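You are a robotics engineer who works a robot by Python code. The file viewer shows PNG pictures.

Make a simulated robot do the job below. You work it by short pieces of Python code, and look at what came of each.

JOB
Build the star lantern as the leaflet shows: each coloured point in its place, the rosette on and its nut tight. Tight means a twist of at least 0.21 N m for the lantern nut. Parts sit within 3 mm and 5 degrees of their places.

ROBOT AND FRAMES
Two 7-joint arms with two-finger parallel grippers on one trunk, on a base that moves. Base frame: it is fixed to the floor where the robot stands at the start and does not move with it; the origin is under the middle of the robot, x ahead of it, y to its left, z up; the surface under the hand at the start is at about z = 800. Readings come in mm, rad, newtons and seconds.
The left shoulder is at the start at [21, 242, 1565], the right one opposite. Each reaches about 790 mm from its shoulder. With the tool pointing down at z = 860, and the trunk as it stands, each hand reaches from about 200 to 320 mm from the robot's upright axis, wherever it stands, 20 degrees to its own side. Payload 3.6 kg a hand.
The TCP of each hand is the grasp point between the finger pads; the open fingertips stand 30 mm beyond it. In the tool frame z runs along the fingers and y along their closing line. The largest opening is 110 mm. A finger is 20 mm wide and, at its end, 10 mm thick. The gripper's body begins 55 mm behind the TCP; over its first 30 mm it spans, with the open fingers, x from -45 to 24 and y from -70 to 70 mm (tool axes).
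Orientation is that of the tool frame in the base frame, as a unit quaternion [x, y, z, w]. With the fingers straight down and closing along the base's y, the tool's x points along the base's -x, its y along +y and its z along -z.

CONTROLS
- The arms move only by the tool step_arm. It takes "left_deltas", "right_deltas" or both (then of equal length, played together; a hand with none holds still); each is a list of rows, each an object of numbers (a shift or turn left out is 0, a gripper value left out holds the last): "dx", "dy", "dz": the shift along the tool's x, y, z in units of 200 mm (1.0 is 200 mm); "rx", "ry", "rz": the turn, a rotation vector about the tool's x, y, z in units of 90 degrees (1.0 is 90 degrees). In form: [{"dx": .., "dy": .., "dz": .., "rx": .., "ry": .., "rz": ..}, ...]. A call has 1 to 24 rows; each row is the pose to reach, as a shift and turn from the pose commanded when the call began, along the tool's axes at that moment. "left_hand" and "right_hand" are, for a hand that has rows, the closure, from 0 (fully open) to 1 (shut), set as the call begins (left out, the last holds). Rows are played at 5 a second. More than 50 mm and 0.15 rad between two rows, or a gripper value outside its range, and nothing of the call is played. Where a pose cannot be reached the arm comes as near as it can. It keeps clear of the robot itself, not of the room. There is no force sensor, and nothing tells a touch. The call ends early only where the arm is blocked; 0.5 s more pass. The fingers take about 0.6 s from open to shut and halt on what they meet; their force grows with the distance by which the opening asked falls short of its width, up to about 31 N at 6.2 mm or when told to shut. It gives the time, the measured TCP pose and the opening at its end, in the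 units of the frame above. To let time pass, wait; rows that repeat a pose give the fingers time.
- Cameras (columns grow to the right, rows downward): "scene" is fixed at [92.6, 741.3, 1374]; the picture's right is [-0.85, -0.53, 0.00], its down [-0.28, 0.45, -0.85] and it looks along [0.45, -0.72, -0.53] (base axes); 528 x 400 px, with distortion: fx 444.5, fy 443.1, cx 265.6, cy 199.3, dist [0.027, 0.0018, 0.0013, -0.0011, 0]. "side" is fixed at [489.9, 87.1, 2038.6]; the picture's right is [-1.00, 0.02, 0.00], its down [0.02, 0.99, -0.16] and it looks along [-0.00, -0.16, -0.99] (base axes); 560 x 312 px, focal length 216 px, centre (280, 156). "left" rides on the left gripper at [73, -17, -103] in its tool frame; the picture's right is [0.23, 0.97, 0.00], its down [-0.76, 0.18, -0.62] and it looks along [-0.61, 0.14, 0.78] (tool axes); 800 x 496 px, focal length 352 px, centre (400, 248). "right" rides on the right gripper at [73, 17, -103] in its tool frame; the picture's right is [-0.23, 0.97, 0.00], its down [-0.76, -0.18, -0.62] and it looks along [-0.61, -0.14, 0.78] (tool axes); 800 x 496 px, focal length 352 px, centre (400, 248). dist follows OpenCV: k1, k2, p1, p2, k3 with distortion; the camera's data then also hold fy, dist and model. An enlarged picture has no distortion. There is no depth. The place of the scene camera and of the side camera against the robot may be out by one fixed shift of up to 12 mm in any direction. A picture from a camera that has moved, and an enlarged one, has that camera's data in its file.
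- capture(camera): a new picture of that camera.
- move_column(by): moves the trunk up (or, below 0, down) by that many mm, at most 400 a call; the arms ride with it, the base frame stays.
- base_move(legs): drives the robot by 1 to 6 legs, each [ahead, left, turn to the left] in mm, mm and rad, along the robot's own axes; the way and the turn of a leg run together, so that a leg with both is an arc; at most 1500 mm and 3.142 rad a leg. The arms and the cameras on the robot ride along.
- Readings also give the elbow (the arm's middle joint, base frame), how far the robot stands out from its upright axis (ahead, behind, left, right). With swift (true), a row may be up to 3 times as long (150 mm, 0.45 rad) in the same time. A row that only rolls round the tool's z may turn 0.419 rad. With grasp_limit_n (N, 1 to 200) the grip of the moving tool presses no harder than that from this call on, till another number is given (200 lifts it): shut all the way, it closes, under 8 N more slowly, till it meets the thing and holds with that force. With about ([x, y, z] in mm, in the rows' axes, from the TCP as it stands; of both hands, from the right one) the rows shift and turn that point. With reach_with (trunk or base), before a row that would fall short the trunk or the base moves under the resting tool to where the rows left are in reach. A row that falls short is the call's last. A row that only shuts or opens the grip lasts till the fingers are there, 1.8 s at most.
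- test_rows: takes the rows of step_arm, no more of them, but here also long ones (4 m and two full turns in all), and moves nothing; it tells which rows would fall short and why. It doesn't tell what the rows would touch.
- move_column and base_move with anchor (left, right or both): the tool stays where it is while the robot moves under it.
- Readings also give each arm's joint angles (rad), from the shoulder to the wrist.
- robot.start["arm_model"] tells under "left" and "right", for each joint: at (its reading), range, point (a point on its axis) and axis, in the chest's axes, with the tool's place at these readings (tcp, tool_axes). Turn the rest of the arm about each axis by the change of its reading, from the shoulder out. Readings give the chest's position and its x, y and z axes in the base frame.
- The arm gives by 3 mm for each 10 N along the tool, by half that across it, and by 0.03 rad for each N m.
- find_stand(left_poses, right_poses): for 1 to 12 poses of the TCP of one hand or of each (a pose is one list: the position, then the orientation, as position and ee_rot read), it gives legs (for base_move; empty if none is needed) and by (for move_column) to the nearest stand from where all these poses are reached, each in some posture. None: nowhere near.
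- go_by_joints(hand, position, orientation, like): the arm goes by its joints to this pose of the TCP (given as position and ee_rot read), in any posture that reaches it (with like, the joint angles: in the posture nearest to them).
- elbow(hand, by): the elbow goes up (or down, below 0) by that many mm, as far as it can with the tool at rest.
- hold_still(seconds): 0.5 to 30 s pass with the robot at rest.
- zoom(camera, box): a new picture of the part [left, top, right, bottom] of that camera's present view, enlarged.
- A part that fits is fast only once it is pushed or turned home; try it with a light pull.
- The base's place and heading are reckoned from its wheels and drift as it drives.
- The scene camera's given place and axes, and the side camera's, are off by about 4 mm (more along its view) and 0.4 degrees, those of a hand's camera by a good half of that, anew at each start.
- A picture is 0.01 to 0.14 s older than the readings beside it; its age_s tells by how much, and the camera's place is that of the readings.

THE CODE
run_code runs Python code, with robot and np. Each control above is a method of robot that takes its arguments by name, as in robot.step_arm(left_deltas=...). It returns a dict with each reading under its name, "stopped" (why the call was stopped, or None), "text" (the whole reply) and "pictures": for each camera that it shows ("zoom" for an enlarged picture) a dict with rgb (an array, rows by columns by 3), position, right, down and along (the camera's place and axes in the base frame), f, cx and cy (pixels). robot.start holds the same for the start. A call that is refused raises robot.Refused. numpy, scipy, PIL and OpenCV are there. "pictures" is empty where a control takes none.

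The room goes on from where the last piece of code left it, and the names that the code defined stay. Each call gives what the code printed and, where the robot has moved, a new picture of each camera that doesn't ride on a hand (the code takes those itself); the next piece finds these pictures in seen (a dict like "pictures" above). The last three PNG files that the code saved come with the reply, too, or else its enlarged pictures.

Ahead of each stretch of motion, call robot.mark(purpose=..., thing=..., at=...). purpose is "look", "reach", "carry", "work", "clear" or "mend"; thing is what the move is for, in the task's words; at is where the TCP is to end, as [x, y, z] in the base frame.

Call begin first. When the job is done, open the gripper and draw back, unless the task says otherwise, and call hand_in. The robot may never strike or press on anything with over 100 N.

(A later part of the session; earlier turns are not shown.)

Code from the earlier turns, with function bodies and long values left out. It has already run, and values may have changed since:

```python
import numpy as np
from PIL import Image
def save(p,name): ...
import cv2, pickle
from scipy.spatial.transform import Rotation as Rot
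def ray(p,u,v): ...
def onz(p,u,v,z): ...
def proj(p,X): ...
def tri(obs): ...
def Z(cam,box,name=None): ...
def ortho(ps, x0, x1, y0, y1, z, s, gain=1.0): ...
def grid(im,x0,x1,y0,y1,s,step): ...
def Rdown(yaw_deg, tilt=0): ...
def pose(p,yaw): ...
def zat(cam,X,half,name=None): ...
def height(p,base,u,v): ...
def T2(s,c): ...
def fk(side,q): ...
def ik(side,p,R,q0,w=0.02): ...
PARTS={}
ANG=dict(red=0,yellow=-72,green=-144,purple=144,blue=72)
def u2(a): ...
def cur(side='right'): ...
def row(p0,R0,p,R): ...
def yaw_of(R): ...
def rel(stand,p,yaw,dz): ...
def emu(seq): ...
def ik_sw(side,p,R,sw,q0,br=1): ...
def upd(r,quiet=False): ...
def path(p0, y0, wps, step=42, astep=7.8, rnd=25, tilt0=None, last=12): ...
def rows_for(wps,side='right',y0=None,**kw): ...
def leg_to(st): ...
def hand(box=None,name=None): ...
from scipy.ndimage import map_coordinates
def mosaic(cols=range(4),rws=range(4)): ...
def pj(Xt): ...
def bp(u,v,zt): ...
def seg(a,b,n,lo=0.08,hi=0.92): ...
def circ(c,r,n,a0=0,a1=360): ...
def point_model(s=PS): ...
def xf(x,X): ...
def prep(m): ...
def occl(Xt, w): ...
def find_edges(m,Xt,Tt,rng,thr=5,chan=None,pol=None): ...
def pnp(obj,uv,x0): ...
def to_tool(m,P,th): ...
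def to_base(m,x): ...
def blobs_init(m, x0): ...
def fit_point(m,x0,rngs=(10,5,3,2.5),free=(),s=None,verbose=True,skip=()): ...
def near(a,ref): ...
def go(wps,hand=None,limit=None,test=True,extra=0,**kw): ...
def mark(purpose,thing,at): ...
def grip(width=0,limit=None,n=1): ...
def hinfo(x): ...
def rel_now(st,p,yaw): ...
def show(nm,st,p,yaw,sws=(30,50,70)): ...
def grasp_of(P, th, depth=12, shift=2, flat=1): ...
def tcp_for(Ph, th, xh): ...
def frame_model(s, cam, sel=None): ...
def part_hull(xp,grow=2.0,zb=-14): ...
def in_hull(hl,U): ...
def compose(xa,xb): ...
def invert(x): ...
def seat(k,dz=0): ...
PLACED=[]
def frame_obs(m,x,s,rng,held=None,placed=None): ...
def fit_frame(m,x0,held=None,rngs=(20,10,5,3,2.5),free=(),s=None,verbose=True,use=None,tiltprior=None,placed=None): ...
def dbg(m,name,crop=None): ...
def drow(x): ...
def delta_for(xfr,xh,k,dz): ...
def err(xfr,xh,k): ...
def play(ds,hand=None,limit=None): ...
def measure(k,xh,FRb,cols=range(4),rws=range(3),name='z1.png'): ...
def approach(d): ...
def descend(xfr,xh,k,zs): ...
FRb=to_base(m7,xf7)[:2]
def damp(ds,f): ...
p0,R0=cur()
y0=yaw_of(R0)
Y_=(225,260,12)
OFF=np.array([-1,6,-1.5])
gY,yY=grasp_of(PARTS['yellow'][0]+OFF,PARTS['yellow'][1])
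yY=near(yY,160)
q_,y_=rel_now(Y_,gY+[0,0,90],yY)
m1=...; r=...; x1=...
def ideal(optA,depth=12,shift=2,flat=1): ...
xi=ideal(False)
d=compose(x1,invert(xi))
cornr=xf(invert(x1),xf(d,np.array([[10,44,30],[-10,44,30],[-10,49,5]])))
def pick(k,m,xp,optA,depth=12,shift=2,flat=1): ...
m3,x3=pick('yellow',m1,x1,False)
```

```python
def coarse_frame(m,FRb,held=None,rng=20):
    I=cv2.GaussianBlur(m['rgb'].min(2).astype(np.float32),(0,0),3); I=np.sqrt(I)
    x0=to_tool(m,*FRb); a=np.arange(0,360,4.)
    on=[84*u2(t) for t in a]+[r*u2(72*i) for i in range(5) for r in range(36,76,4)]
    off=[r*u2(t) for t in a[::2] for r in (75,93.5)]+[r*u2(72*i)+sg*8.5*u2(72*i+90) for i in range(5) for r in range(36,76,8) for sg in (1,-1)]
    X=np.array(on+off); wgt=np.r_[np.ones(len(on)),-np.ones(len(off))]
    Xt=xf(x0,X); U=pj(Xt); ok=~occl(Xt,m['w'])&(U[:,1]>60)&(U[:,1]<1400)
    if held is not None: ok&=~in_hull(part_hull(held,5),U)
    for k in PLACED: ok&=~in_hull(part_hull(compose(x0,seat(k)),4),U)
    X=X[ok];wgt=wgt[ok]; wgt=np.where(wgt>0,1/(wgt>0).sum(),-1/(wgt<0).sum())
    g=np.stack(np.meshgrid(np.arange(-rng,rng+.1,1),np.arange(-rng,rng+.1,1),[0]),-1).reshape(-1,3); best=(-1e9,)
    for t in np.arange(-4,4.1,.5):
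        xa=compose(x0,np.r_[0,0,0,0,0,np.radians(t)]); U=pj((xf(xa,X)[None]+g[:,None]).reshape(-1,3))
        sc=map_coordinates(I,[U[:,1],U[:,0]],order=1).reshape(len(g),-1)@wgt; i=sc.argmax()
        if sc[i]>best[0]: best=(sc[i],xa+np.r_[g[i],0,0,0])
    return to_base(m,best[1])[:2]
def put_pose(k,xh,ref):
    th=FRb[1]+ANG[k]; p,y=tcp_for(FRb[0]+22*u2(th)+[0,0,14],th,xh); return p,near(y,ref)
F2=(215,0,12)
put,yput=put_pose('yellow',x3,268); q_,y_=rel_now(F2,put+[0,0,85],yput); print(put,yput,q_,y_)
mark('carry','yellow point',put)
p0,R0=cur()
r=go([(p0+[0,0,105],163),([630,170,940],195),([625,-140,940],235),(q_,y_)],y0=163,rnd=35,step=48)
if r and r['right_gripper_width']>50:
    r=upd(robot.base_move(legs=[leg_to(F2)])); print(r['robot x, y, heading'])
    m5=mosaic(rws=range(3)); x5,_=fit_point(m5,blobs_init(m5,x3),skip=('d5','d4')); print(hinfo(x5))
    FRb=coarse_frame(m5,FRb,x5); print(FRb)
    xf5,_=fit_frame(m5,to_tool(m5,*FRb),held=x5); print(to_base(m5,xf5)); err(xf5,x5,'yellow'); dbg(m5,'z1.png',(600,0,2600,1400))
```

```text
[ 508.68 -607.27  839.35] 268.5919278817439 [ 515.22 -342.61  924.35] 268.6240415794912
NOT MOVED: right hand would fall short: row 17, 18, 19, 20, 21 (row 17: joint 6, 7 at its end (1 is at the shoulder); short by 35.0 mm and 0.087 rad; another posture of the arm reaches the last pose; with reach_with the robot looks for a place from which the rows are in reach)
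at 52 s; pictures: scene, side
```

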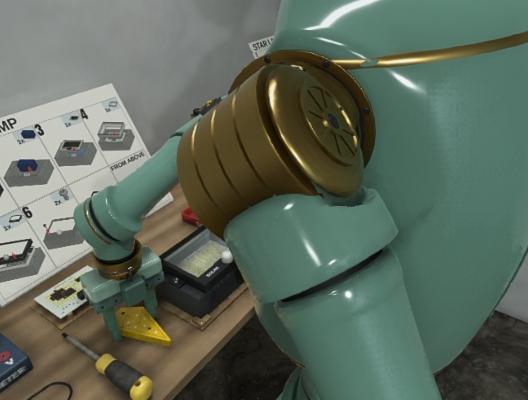

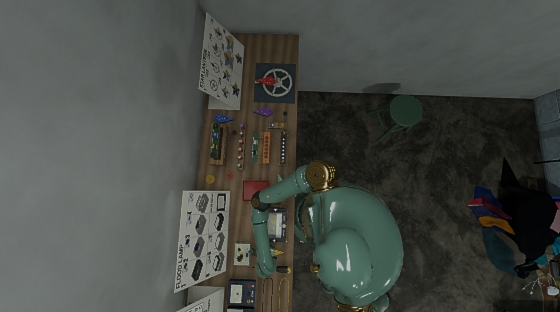

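```python
def rows_for(wps,side='right',y0=None,keep=False,**kw):
    p0,R0=cur(side); y=yaw_of(R0)
    if y0 is not None: y+=360*round((y0-y)/360)
    out=[row(p0,R0,p,Rdown(yy)) for p,yy in path(p0,y,wps,**kw)]
    if keep:
        for r_,(p,yy) in zip(out,path(p0,y,wps,**kw)): r_.update(rx=0.,ry=0.,rz=float(((-(yy-y)+180)%360-180)/90))
    return out
y_-=360
mark('carry','yellow point',put)
try:
    r=go([(p0+[0,0,105],160),([630,170,940],75),([625,-140,940],-20),(q_,y_)],y0=163,rnd=35,step=48,astep=17,keep=True)
except robot.Refused as e: print('refused',e); r=None
if r and r['right_gripper_width']>50:
    r=upd(robot.base_move(legs=[leg_to(F2)])); print(r['robot x, y, heading'])
    m5=mosaic(rws=range(3)); x5,_=fit_point(m5,blobs_init(m5,x3),skip=('d5','d4')); print(hinfo(x5))
    FRb=coarse_frame(m5,FRb,x5); print(FRb)
    xf5,_=fit_frame(m5,to_tool(m5,*FRb),held=x5); print(to_base(m5,xf5)); err(xf5,x5,'yellow'); dbg(m5,'z1.png',(600,0,2600,1400))
```

```text
NOT MOVED: right hand would fall short: row 15, 16, 17, 18, 19, 20, 21 (row 15: joint 3, 7 at its end (1 is at the shoulder); short by 14.0 mm and 1.728 rad; another posture of the arm reaches the last pose; with reach_with the robot looks for a place from which the rows are in reach)
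at 52 s; pictures: scene, side
```

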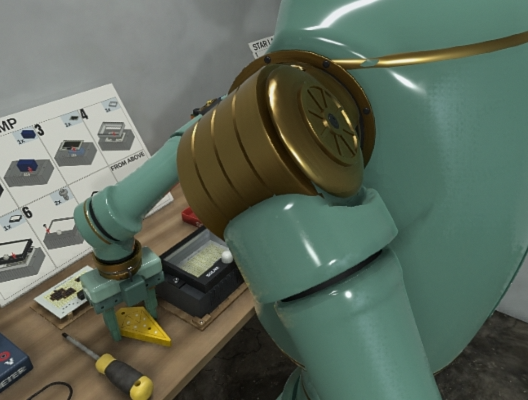

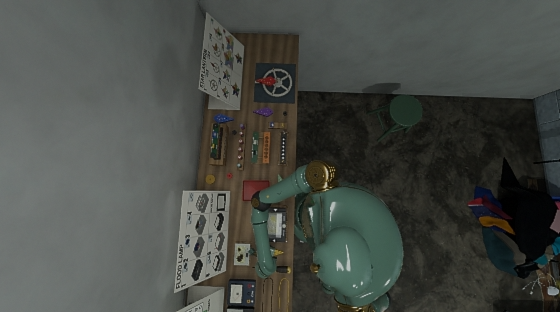

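```python
def rows_for(wps,side='right',y0=None,keep=False,**kw):
    p0,R0=cur(side); y=yaw_of(R0)
    if y0 is not None: y+=360*round((y0-y)/360)
    pp=path(p0,y,wps,**kw); out=[row(p0,R0,p,Rdown(yy)) for p,yy in pp]
    if keep:
        for r_,(p,yy) in zip(out,pp): r_.update(rx=0.,ry=0.,rz=float(-(yy-y)/90))
    return out
mark('carry','yellow point',put)
try:
    r=go([(p0+[0,0,105],160),([630,170,940],75),([625,-140,940],-20),(q_,y_)],y0=163,rnd=35,step=48,astep=17,keep=True)
except robot.Refused as e: print('refused',e); r=None
if r and r['right_gripper_width']>50:
    r=upd(robot.base_move(legs=[leg_to(F2)])); print(r['robot x, y, heading'])
    m5=mosaic(rws=range(3)); x5,_=fit_point(m5,blobs_init(m5,x3),skip=('d5','d4')); print(hinfo(x5))
    FRb=coarse_frame(m5,FRb,x5); print(FRb)
    xf5,_=fit_frame(m5,to_tool(m5,*FRb),held=x5); print(to_base(m5,xf5)); err(xf5,x5,'yellow'); dbg(m5,'z1.png',(600,0,2600,1400))
```

```text
21 rows
refused row 4 steps farther than a row can; nothing moved
at 52 s; pictures: scene, side
```

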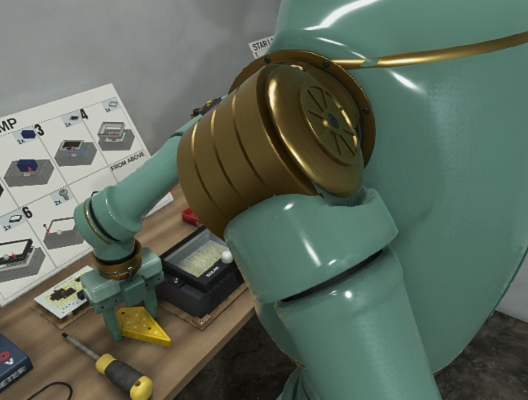

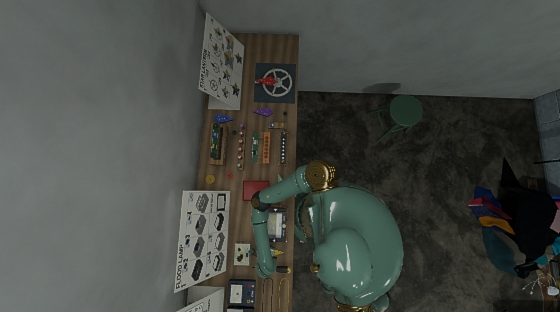

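```python
mark('carry','yellow point',put)
r=go([(p0+[0,0,100],158),([620,200,935],90),([630,-20,935],25)],y0=163,rnd=35,step=46,astep=8.3)
if r and r['right_gripper_width']>50:
    r=upd(robot.base_move(legs=[leg_to(F2)])); print(r['robot x, y, heading'])
    r=go([([590,-470,932],-35),(put+[0,0,85],yput-360)],y0=25,rnd=35,step=46,astep=8.3)
if r and r['right_gripper_width']>50:
    m5=mosaic(rws=range(3)); x5,_=fit_point(m5,blobs_init(m5,x3),skip=('d5','d4')); print(hinfo(x5))
    FRb=coarse_frame(m5,FRb,x5); print(FRb)
    xf5,_=fit_frame(m5,to_tool(m5,*FRb),held=x5); print(to_base(m5,xf5)); err(xf5,x5,'yellow'); dbg(m5,'z1.png',(600,0,2600,1400))
```

```text
20 rows
t 56.2 R [628.7 -19.7 935.2] yaw 25.18 z-axis [0.2  0.16] w 53.3 q [ 1.26  1.41 -1.52  2.21  1.76 -1.57  1.07] elb [463.3, -245.9, 1203.6]
t 58.7 R [ 624.3 -282.8  934.8] yaw 25.54 z-axis [0.11 0.03] w 53.3 q [ 1.26  1.41 -1.52  2.21  1.76 -1.57  1.07] elb [461.2, -508.8, 1202.2]
[216.1, -2.6, 0.221]
17 rows
t 62.4 R [ 508.8 -607.1  923.8] yaw -91.46 z-axis [-0.32  0.  ] w 53.3 q [ 1.17  2.04 -1.75  1.71  2.04 -1.08  1.7 ] elb [285.4, -535.1, 1286.4]
point fit n 197 med|r| 0.19 inl 0.99 {} {'d0': -0.1, 'd1': -0.2, 'd2': -0.3, 'd3': -0.0, 'e0': -0.1, 'e1': 0.0, 'e3': 0.0, 'e4': -0.0, 'e5': 0.1, 'h0': -0.4, 'h1': -0.1}
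hole0 [27.03 -5.64 17.72]  ang 163.36  tilt [-0.2  -0.69]
(array([ 503.17, -554.86,  808.  ]), np.float64(-3.3611633281229394))
frame fit n 241 med|r| 0.19 inl 0.98 {} {'Bi2': (10, 0.2), 'Bi3': (10, 0.1), 'Bi4': (10, 0.1), 'Bo3': (10, 0.3), 'Pi2': (18, 0.4), 'Pi3': (18, 0.4), 'Pi4': (18, 0.2), 'Po3': (30, 0.3), 'Rib': (36, 0.2), 'Rot': (51, 0.1), 'To3': (4, 0.5), 'spb': (7, 0.1), 'spt': (19, 0.8)}
(array([ 502.06, -556.85,  808.3 ]), np.float64(-2.216518948981907), array([0.15, 0.06]))
inner hole off [ 0.68 -4.8  83.79]  outer hole off [ 0.68 -5.46 83.68]  rot(deg) [ 0.57  0.1  -0.61]
at 62 s; pictures: scene, side, z1.png
```

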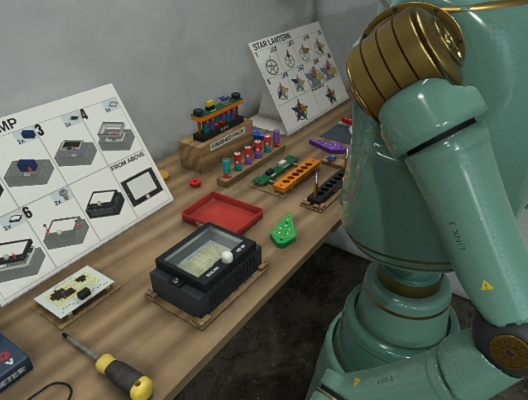

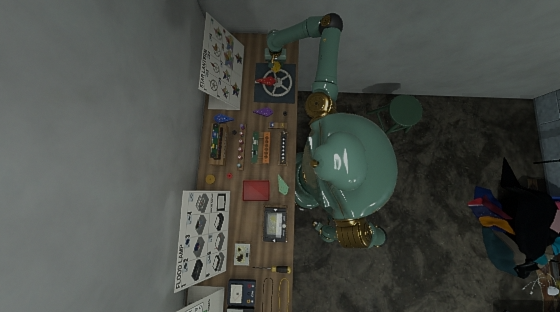

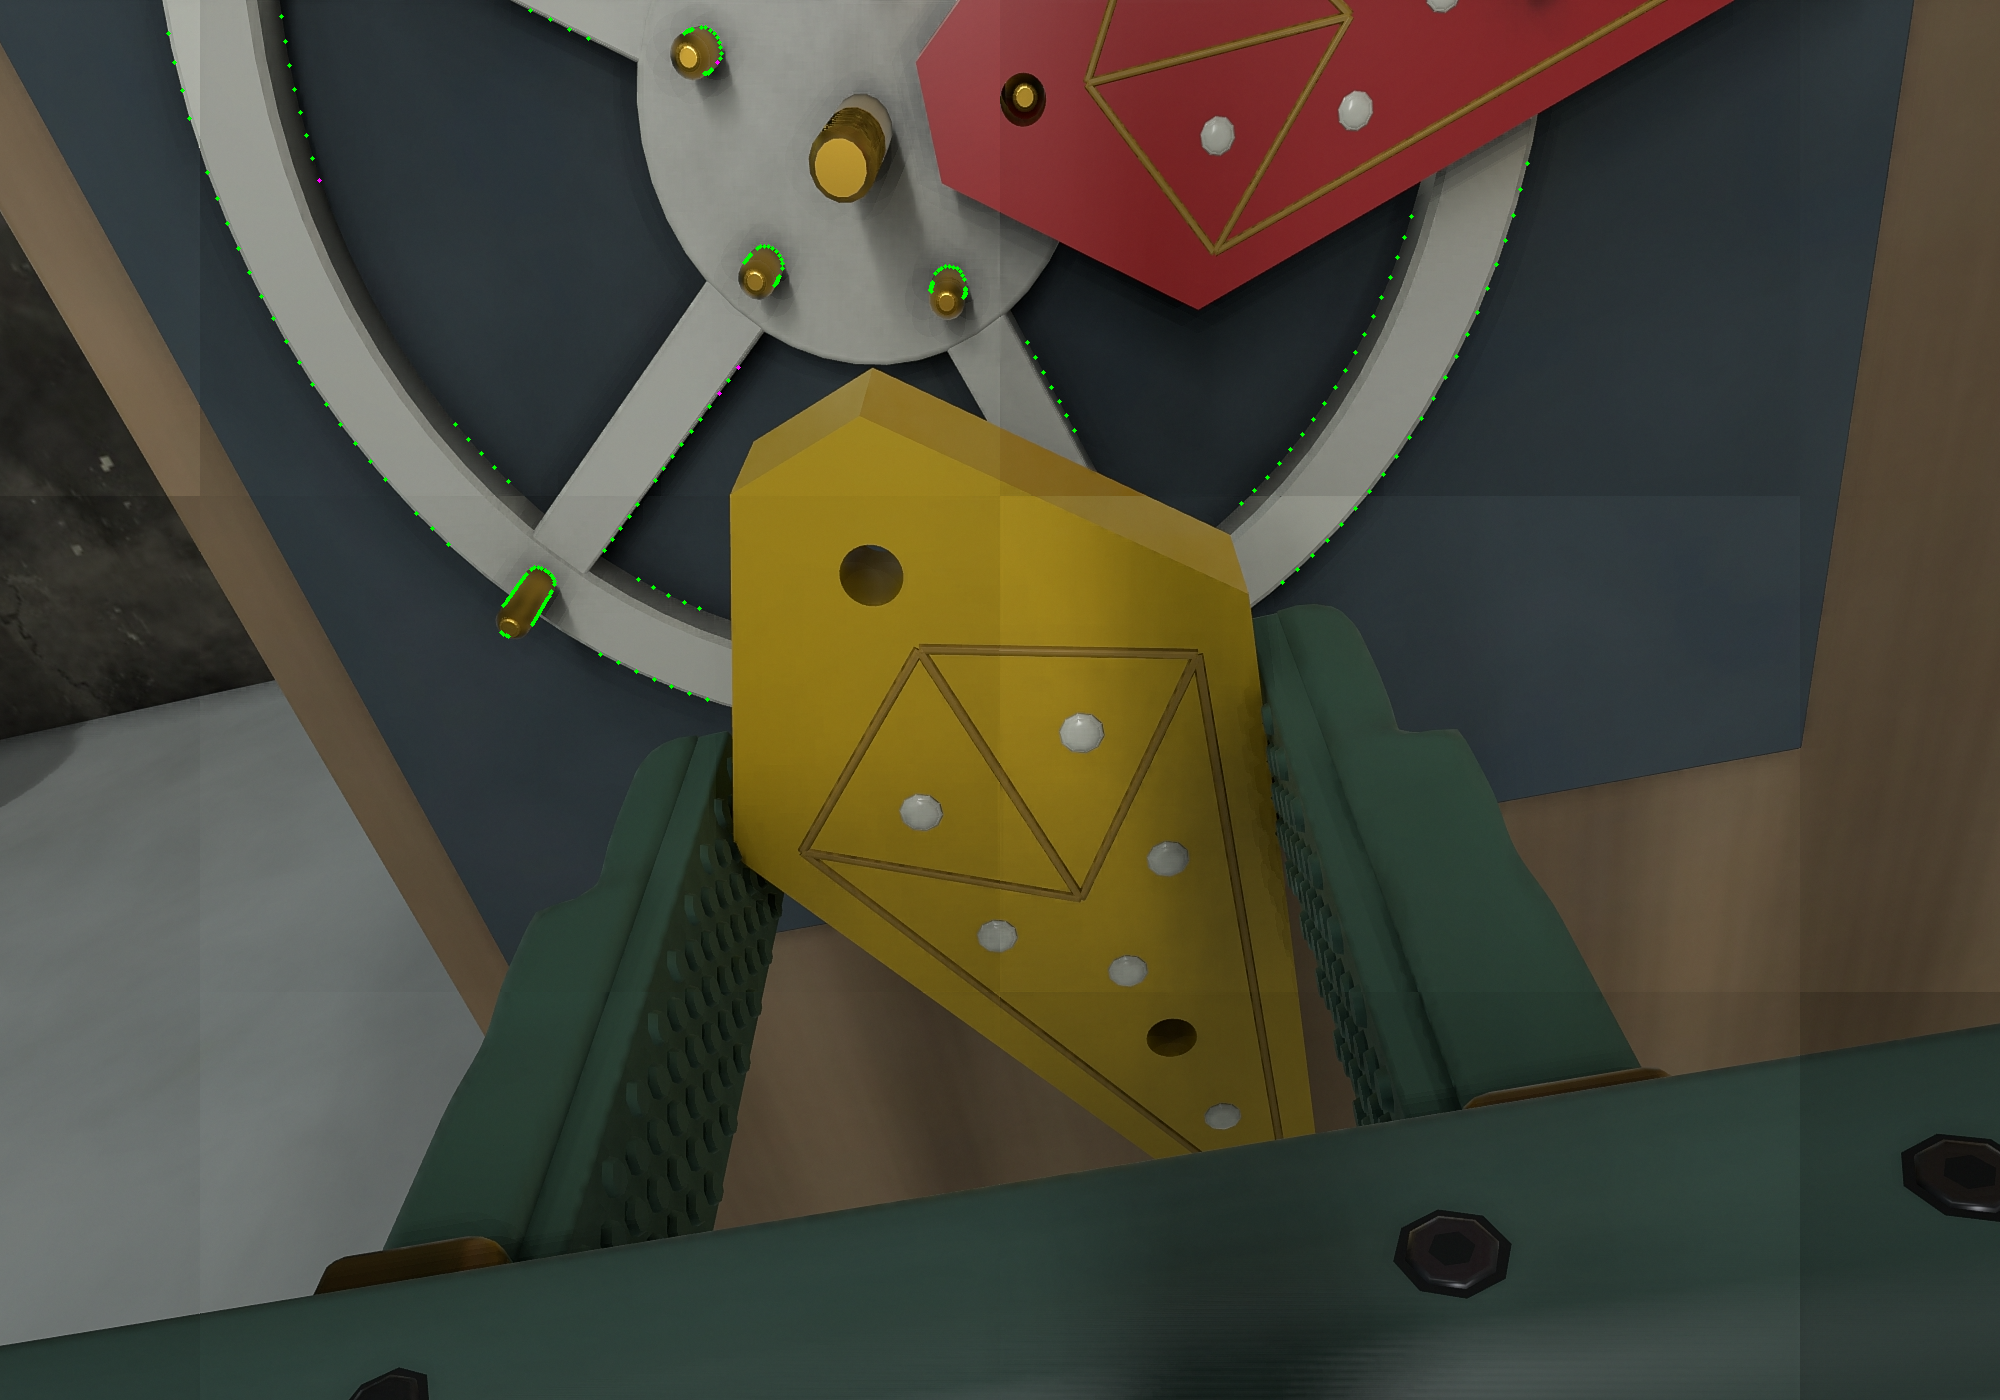

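```python
FRb=to_base(m5,xf5)[:2]
mark('carry','yellow point',put_pose('yellow',x5,268)[0])
play(approach(delta_for(xf5,x5,'yellow',21)))
m6,x6,xf6=measure('yellow',x5,FRb)
```

```text
t 63.9 R [ 514.6 -604.8  860.8] yaw -90.81 z-axis [-0.57 -0.24] w 53.3 q [ 1.16  1.89 -1.91  1.61  1.99 -0.87  1.64] elb [327.2, -539.8, 1260.9]
held hole0 [27.04 -5.64 17.68]  ang 163.36  tilt [-0.2  -0.64]
frame (array([ 503.3 , -557.03,  808.18]), np.float64(-2.161587107975518), array([-0.03,  0.17])) n 207 med 0.27 inl 0.93
inner hole off [-0.38 -0.01 20.81]  outer hole off [-0.38 -0.02 20.7 ]  rot(deg) [ 0.08  0.1  -0.01]
at 64 s; pictures: scene, side, z1.png
```

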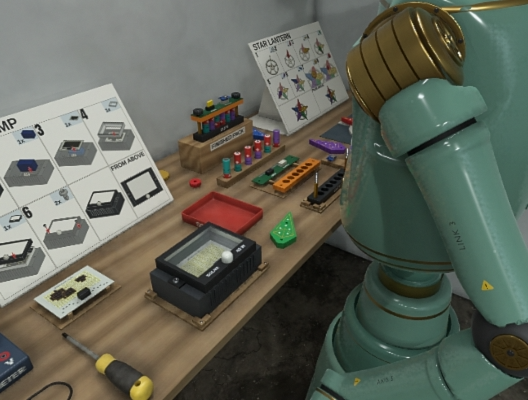

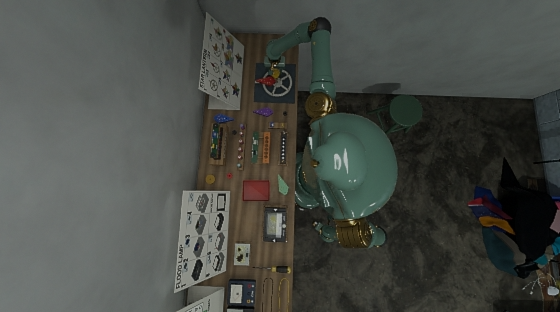

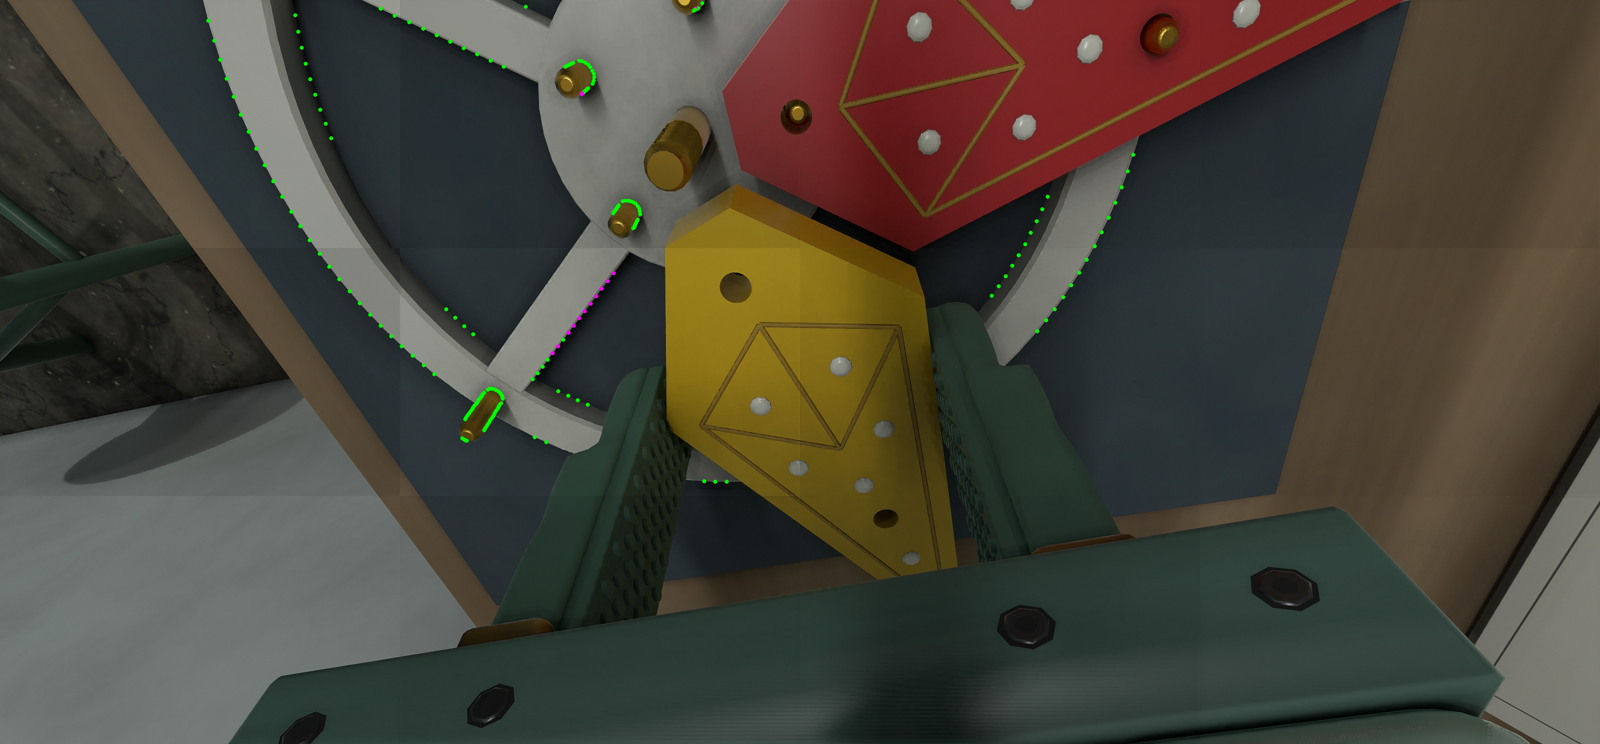

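```python
def insert(k,m6,x6,xf6,zend=-0.3):
    global FRb
    FRb=to_base(m6,xf6)[:2]
    play(damp(descend(xf6,x6,k,[19,17,14.5,12]),0.8))
    m7,x7,xf7=measure(k,x6,FRb); o=err(xf7,x7,k)
    if np.abs(o[:,:2]).max()>1.1 or np.abs(o[:,2]-12).max()>1.5: print('CHECK'); return m7,x7,xf7
    FRb=to_base(m7,xf7)[:2]
    play(damp(descend(xf7,x7,k,[z for z in (10,7.5,4.5,1.8) if z>zend+1]+[zend]),0.7))
    return measure(k,x7,FRb)
m8,x8,xf8=insert('yellow',m6,x6,xf6)
```

```text
t 65.0 R [ 514.7 -605.3  852.5] yaw -90.81 z-axis [-0.57 -0.08] w 53.3 q [ 1.15  1.86 -1.93  1.58  1.99 -0.84  1.62] elb [330.8, -541.3, 1255.3]
held hole0 [27.04 -5.65 17.69]  ang 163.36  tilt [-0.19 -0.66]
frame (array([ 502.94, -556.94,  808.52]), np.float64(-2.1604889802782212), array([-0.02,  0.03])) n 211 med 0.34 inl 0.92
inner hole off [ 0.17  0.31 12.29]  outer hole off [ 0.17  0.3  12.17]  rot(deg) [ 0.11  0.11 -0.01]
inner hole off [ 0.17  0.31 12.29]  outer hole off [ 0.17  0.3  12.17]  rot(deg) [ 0.11  0.11 -0.01]
t 66.3 R [ 514.5 -605.6  839.7] yaw -90.89 z-axis [-0.49 -0.48] w 53.3 q [ 1.15  1.83 -1.96  1.56  1.98 -0.79  1.61] elb [339.5, -539.9, 1250.7]
held hole0 [27.06 -5.63 17.63]  ang 163.39  tilt [-0.24 -0.55]
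frame (array([ 502.9 , -557.17,  808.06]), np.float64(-2.2726937535795977), array([0.11, 0.06])) n 197 med 0.34 inl 0.88
inner hole off [ 0.38  0.2  -0.18]  outer hole off [0.38 0.2  0.06]  rot(deg) [ 0.12 -0.23 -0.  ]
at 66 s; pictures: scene, side, z1.png
```

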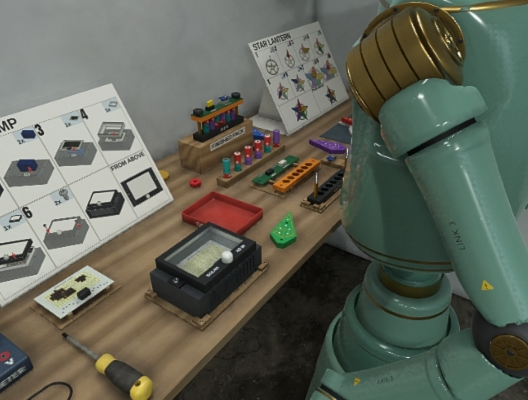

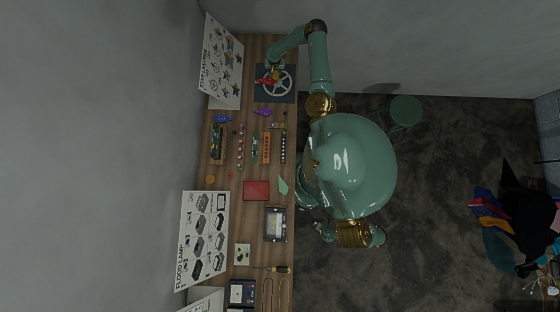

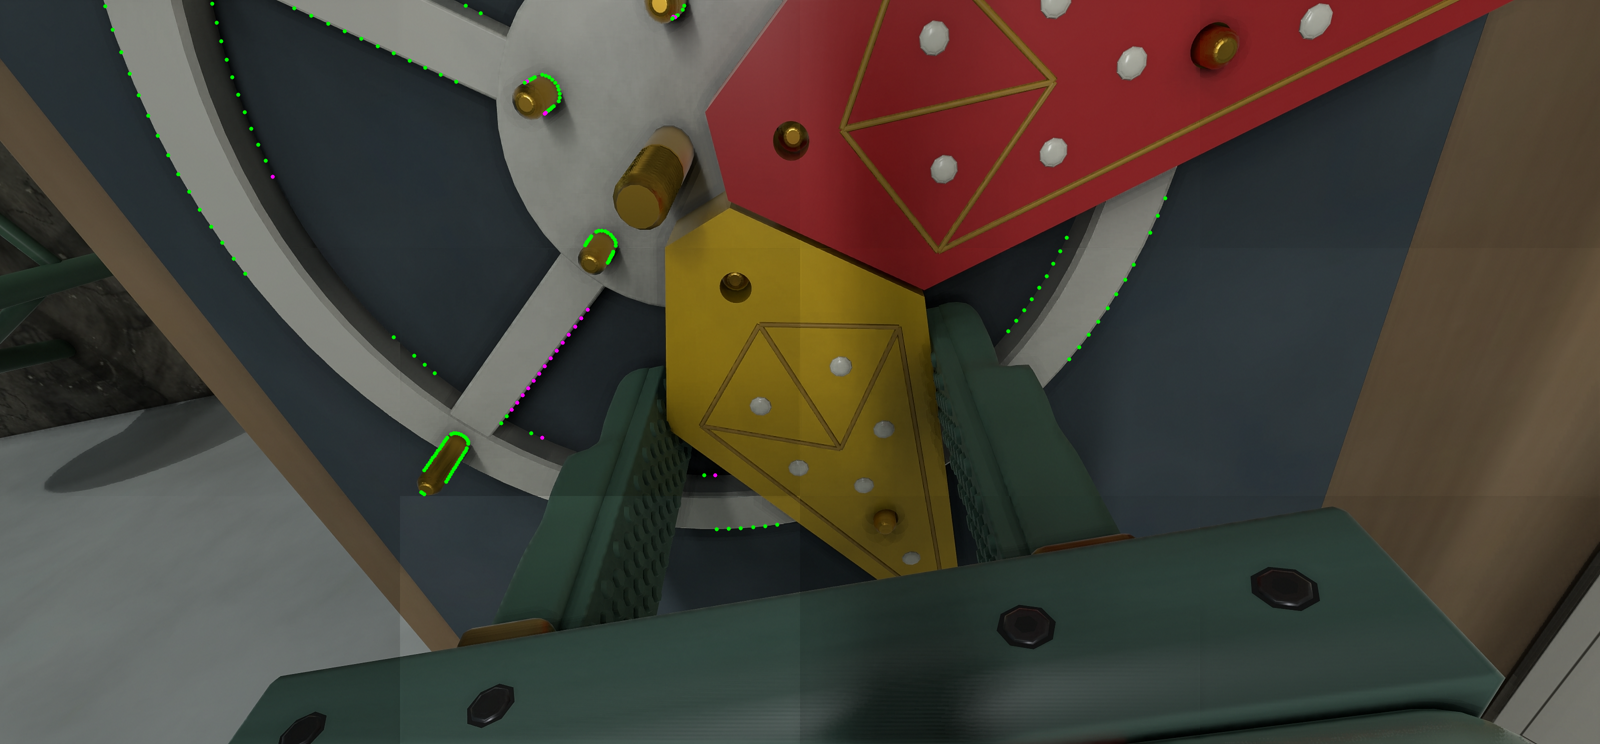

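```python
PLACED.append('yellow'); FRb=to_base(m8,xf8)[:2]
def w2o(P,th=0):
    dth=FRb[1]+3.5; return Rot.from_euler('z',dth,degrees=True).apply(np.array(P)-[491,-565,808])+FRb[0]+[0,0,-1.5],th+dth
Pg,thg=w2o(*PARTS['green']); gG,yG=grasp_of(Pg,thg); yG+=180; print(Pg,thg,gG,yG)
show('gh',None,gG+[0,0,90],yG,sws=(50,75,95)); show('g',None,gG,yG,sws=(50,75))
p0,R0=cur()
wps=[(p0+[0,0,65],-85),([610,-400,935],-35),([600,-120,940],25),(gG+[15,0,92],yG-18)]
rows=rows_for(wps,y0=-91,rnd=35,step=48,astep=8.4,last=16); print(len(rows)); print(robot.test_rows(right_deltas=rows[1::2]+[rows[-1],row(p0,R0,gG+[0,0,30],Rdown(yG-5)),row(p0,R0,gG,Rdown(yG-5))])['text'])
```

```text
[459.85 107.47 812.56] -69.48628000070158 [466.82  80.41 830.56] 93.69052683071038
gh 94 sw 50 [ 0.84  0.09 -1.33  2.06  1.99 -2.72  1.44] err0.00 elb [ 535. -180. 1003.]
gh 94 sw 75 [ 1.2   0.12 -1.62  2.06  1.82 -2.1   1.22] err0.00 elb [ 599. -176. 1086.]
gh 94 sw 95 [ 1.48  0.08 -1.84  2.06  1.78 -1.7   1.13] err0.00 elb [ 624. -157. 1164.]
g 94 sw 50 [ 0.73  0.14 -1.43  1.89  1.46 -2.25  0.96] err0.00 elb [ 510. -203.  980.]
g 94 sw 75 [ 1.07  0.14 -1.76  1.89  1.51 -1.86  1.  ] err0.00 elb [ 577. -186. 1049.]
23
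every row is in reach
at 66 s; pictures: scene, side
```

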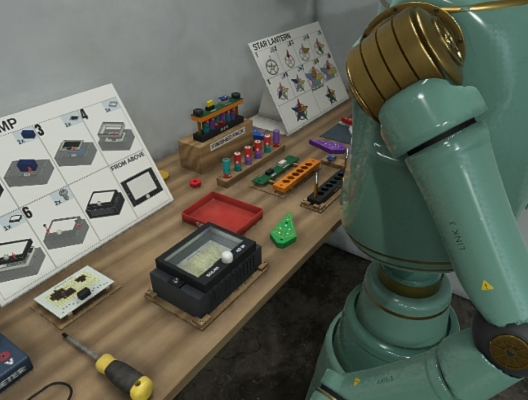

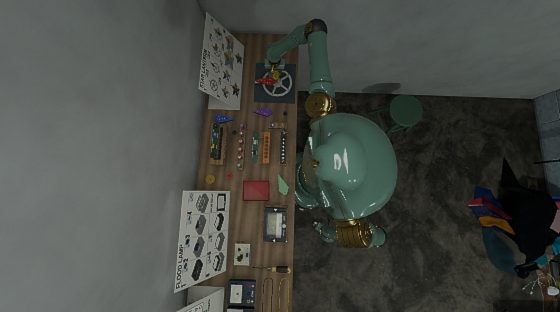

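```python
mark('clear','yellow point',p0+[0,0,65])
grip(68)
wps=[(p0+[0,0,70],-89),([610,-400,935],-35),([600,-120,940],25),(gG+[15,0,92],yG-16)]
kw=dict(y0=-91,rnd=25,step=48,astep=8.4,last=16)
print([(p-p0).round(1).tolist()+[round(y,1)] for p,y in path(p0,-91,wps,rnd=25,step=48,astep=8.4,last=16)[:4]])
mark('reach','green point',gG)
r=go(wps,**kw)
if r:
    m1=mosaic(rws=(0,1,2)); x1,_=fit_point(m1,blobs_init(m1,to_tool(m1,Pg,thg))); print(to_base(m1,x1))
    Image.fromarray(m1['rgb'][:1488]).resize((1600,744)).save('z1.png')
```

```text
t 66.8 R [ 514.1 -605.6  839.5] yaw -90.89 z-axis [-0.49 -0.48] w 67.9 q [ 1.15  1.83 -1.96  1.56  1.99 -0.79  1.61] elb [339.5, -539.9, 1250.7]
[[0.1, 0.1, 17.9, np.float64(-90.5)], [1.6, 3.4, 53.3, np.float64(-88.6)], [14.7, 31.6, 73.6, np.float64(-80.7)], [29.4, 63.3, 77.8, np.float64(-72.4)]]
23 rows
t 71.9 R [480.7  80.8 923.8] yaw 77.82 z-axis [-0.02 -0.16] w 68.1 q [ 1.28  0.13 -1.66  2.03  1.81 -1.98  1.42] elb [607.9, -177.0, 1112.4]
point fit n 281 med|r| 0.07 inl 1.00 {} {'d0': 0.2, 'd1': 0.5, 'd2': 0.0, 'd3': 0.3, 'd4': 0.0, 'd5': 0.1, 'e0': 0.0, 'e1': 0.0, 'e2': -0.5, 'e3': 0.0, 'e4': -0.0, 'e5': -0.0, 'h0': 0.1, 'h1': -0.1}
(array([458.91, 105.59, 812.26]), np.float64(-69.40713638853339), array([0.05, 0.11]))
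at 72 s; pictures: scene, side, z1.png
```

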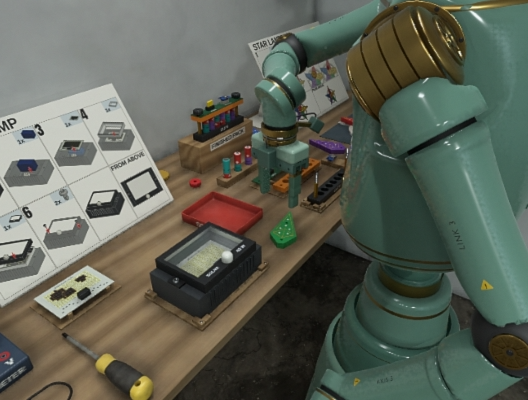

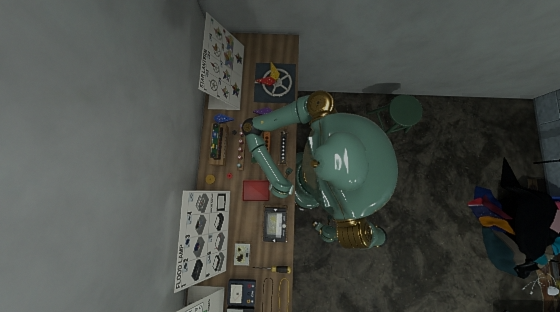

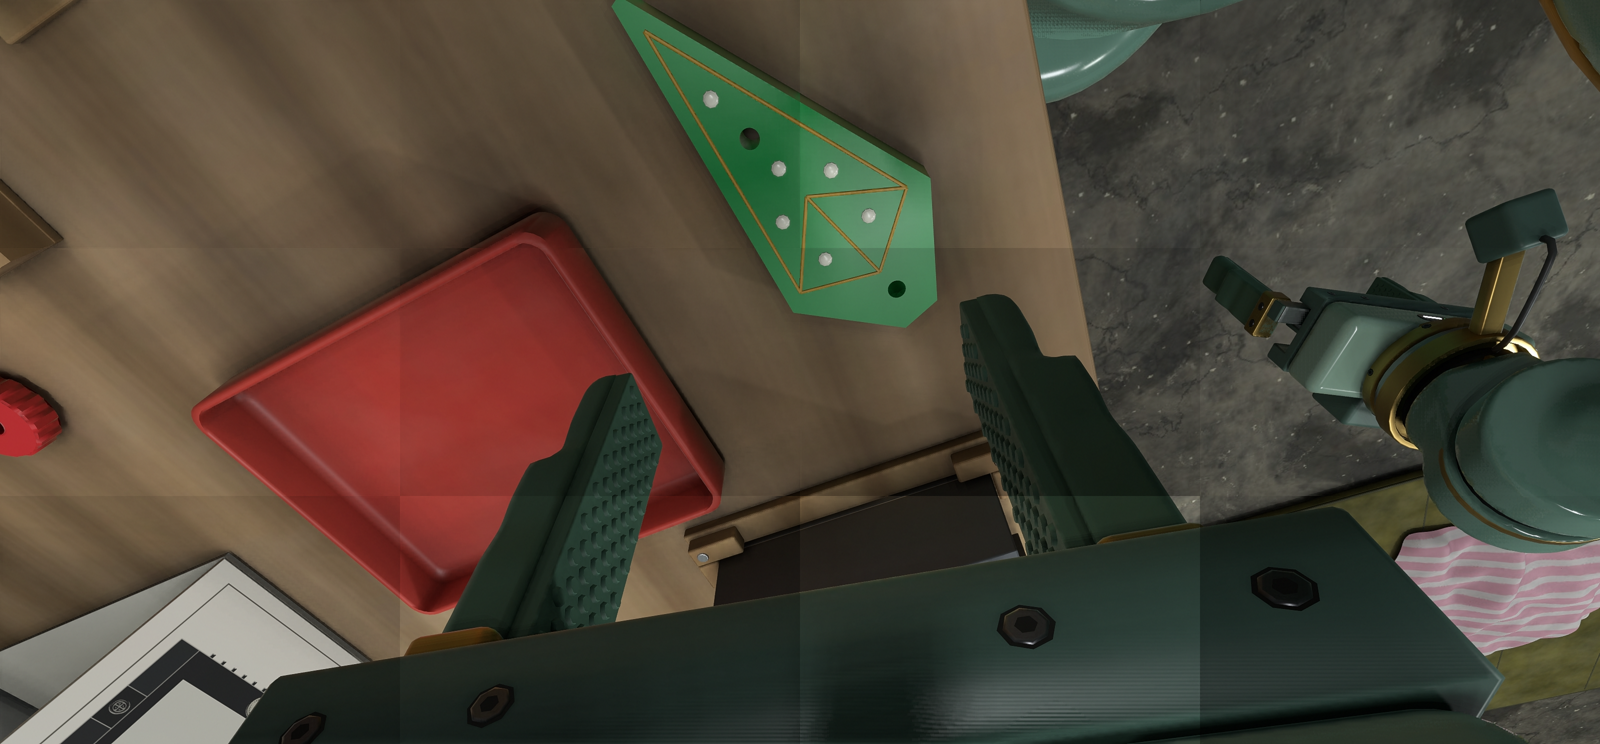

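```python
m3,x3=pick('green',m1,x1,True)
```

```text
t 73.3 R [464.2  78.7 830. ] yaw 93.97 z-axis [0.32 0.01] w 67.9 q [ 1.03  0.14 -1.73  1.89  1.5  -1.9   0.99] elb [570.4, -187.1, 1042.3]
before hole0 [-27.93   5.3   17.93]  ang -16.66  tilt [ 0.04 -0.29]  ideal hole0 [-27.46   5.22  18.  ]  ang -16.82  tilt [0. 0.]
t 74.2 R [466.9  77.8 829.3] yaw 93.97 z-axis [-0.08 -0.08] w 53.5 q [ 1.03  0.14 -1.73  1.89  1.5  -1.9   0.99] elb [569.3, -190.7, 1042.8]
point fit n 224 med|r| 0.09 inl 0.97 {} {'d0': 0.0, 'd1': 0.0, 'd2': -0.1, 'd3': 0.0, 'e0': -0.0, 'e1': 0.0, 'e3': -0.0, 'e4': 0.1, 'e5': 0.0, 'h0': -0.1, 'h1': -0.5}
held hole0 [-27.9    5.02  18.04]  ang -16.64  tilt [ 0.02 -0.13]
at 74 s; pictures: scene, side, z1.png
```

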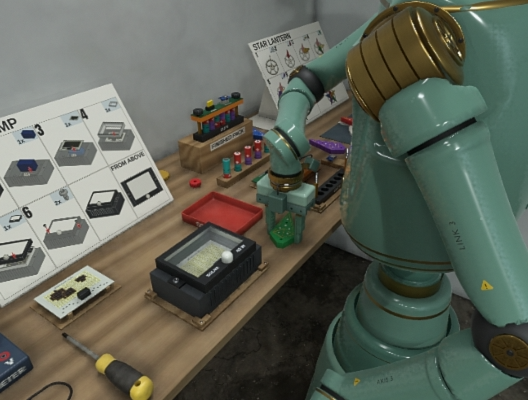

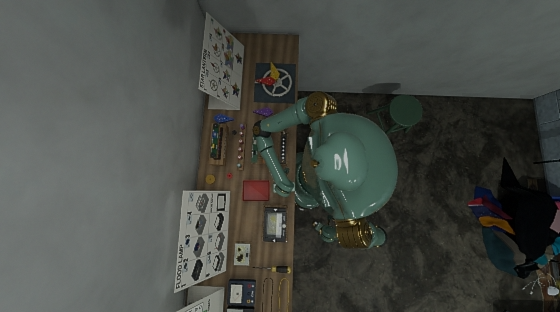

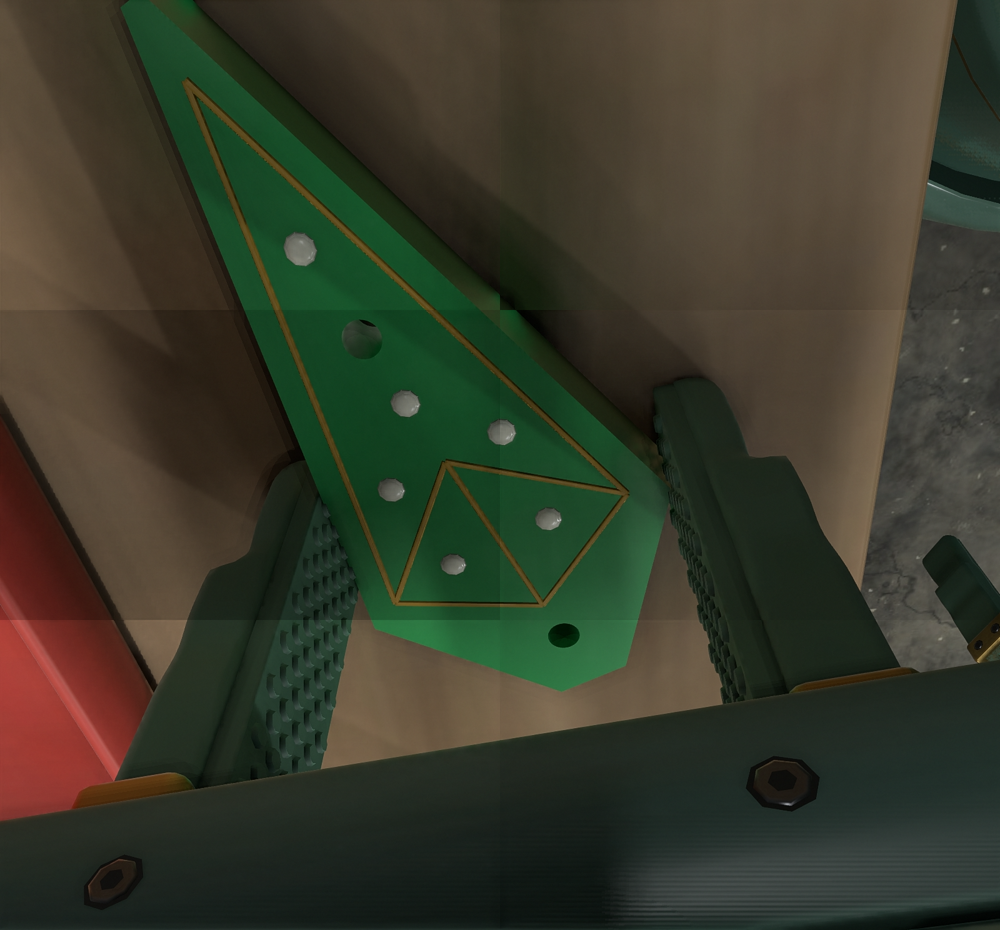

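```python
put,yput=put_pose('green',x3,17); print(put,yput)
mark('carry','green point',put)
p0,R0=cur()
r=go([(p0+[0,0,108],93),([600,-90,940],72),([585,-390,935],42),(put+[0,0,62],yput)],y0=94,rnd=30,step=48,last=14)
def hover_measure(k,xh):
    global FRb
    m5=mosaic(rws=range(3)); x5,_=fit_point(m5,blobs_init(m5,xh),skip=('d5','d4'),verbose=False); print(hinfo(x5))
    FRb=coarse_frame(m5,FRb,x5,rng=12); print(FRb)
    xf5,_=fit_frame(m5,to_tool(m5,*FRb),held=x5); print(to_base(m5,xf5)); err(xf5,x5,k); dbg(m5,'z1.png',(600,0,2600,1400)); FRb=to_base(m5,xf5)[:2]
    return m5,x5,xf5
if r and r['right_gripper_width']>50: m5,x5,xf5=hover_measure('green',x3)
```

```text
[ 459.41 -582.39  840.1 ] 17.09115256844038
20 rows
t 78.7 R [ 455.8 -581.8  900.8] yaw 16.79 z-axis [-0.05  0.34] w 53.5 q [ 1.08  2.12 -1.86  1.87  1.91 -0.83 -0.21] elb [267.8, -525.9, 1304.7]
hole0 [-27.91   5.01  18.12]  ang -16.65  tilt [ 0.04 -0.25]
(array([ 507.3 , -557.93,  808.05]), np.float64(-0.7726937535796012))
frame fit n 187 med|r| 0.15 inl 0.96 {} {'Bo2': (10, 0.2), 'Pi1': (3, 0.1), 'Po2': (27, 0.1), 'Rib': (31, 0.2), 'Rit': (28, 0.1), 'Rob': (24, 0.5), 'Rot': (43, 0.1), 'To2': (4, 0.3), 'spb': (8, 0.2), 'spt': (9, 0.3)}
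(array([ 505.31, -556.82,  808.52]), np.float64(-1.8967173262966948), array([ 0.17, -0.15]))
inner hole off [ 4.81 -4.02 60.17]  outer hole off [ 4.81 -4.73 59.83]  rot(deg) [-0.32  0.32 -0.65]
at 79 s; pictures: scene, side, z1.png
```

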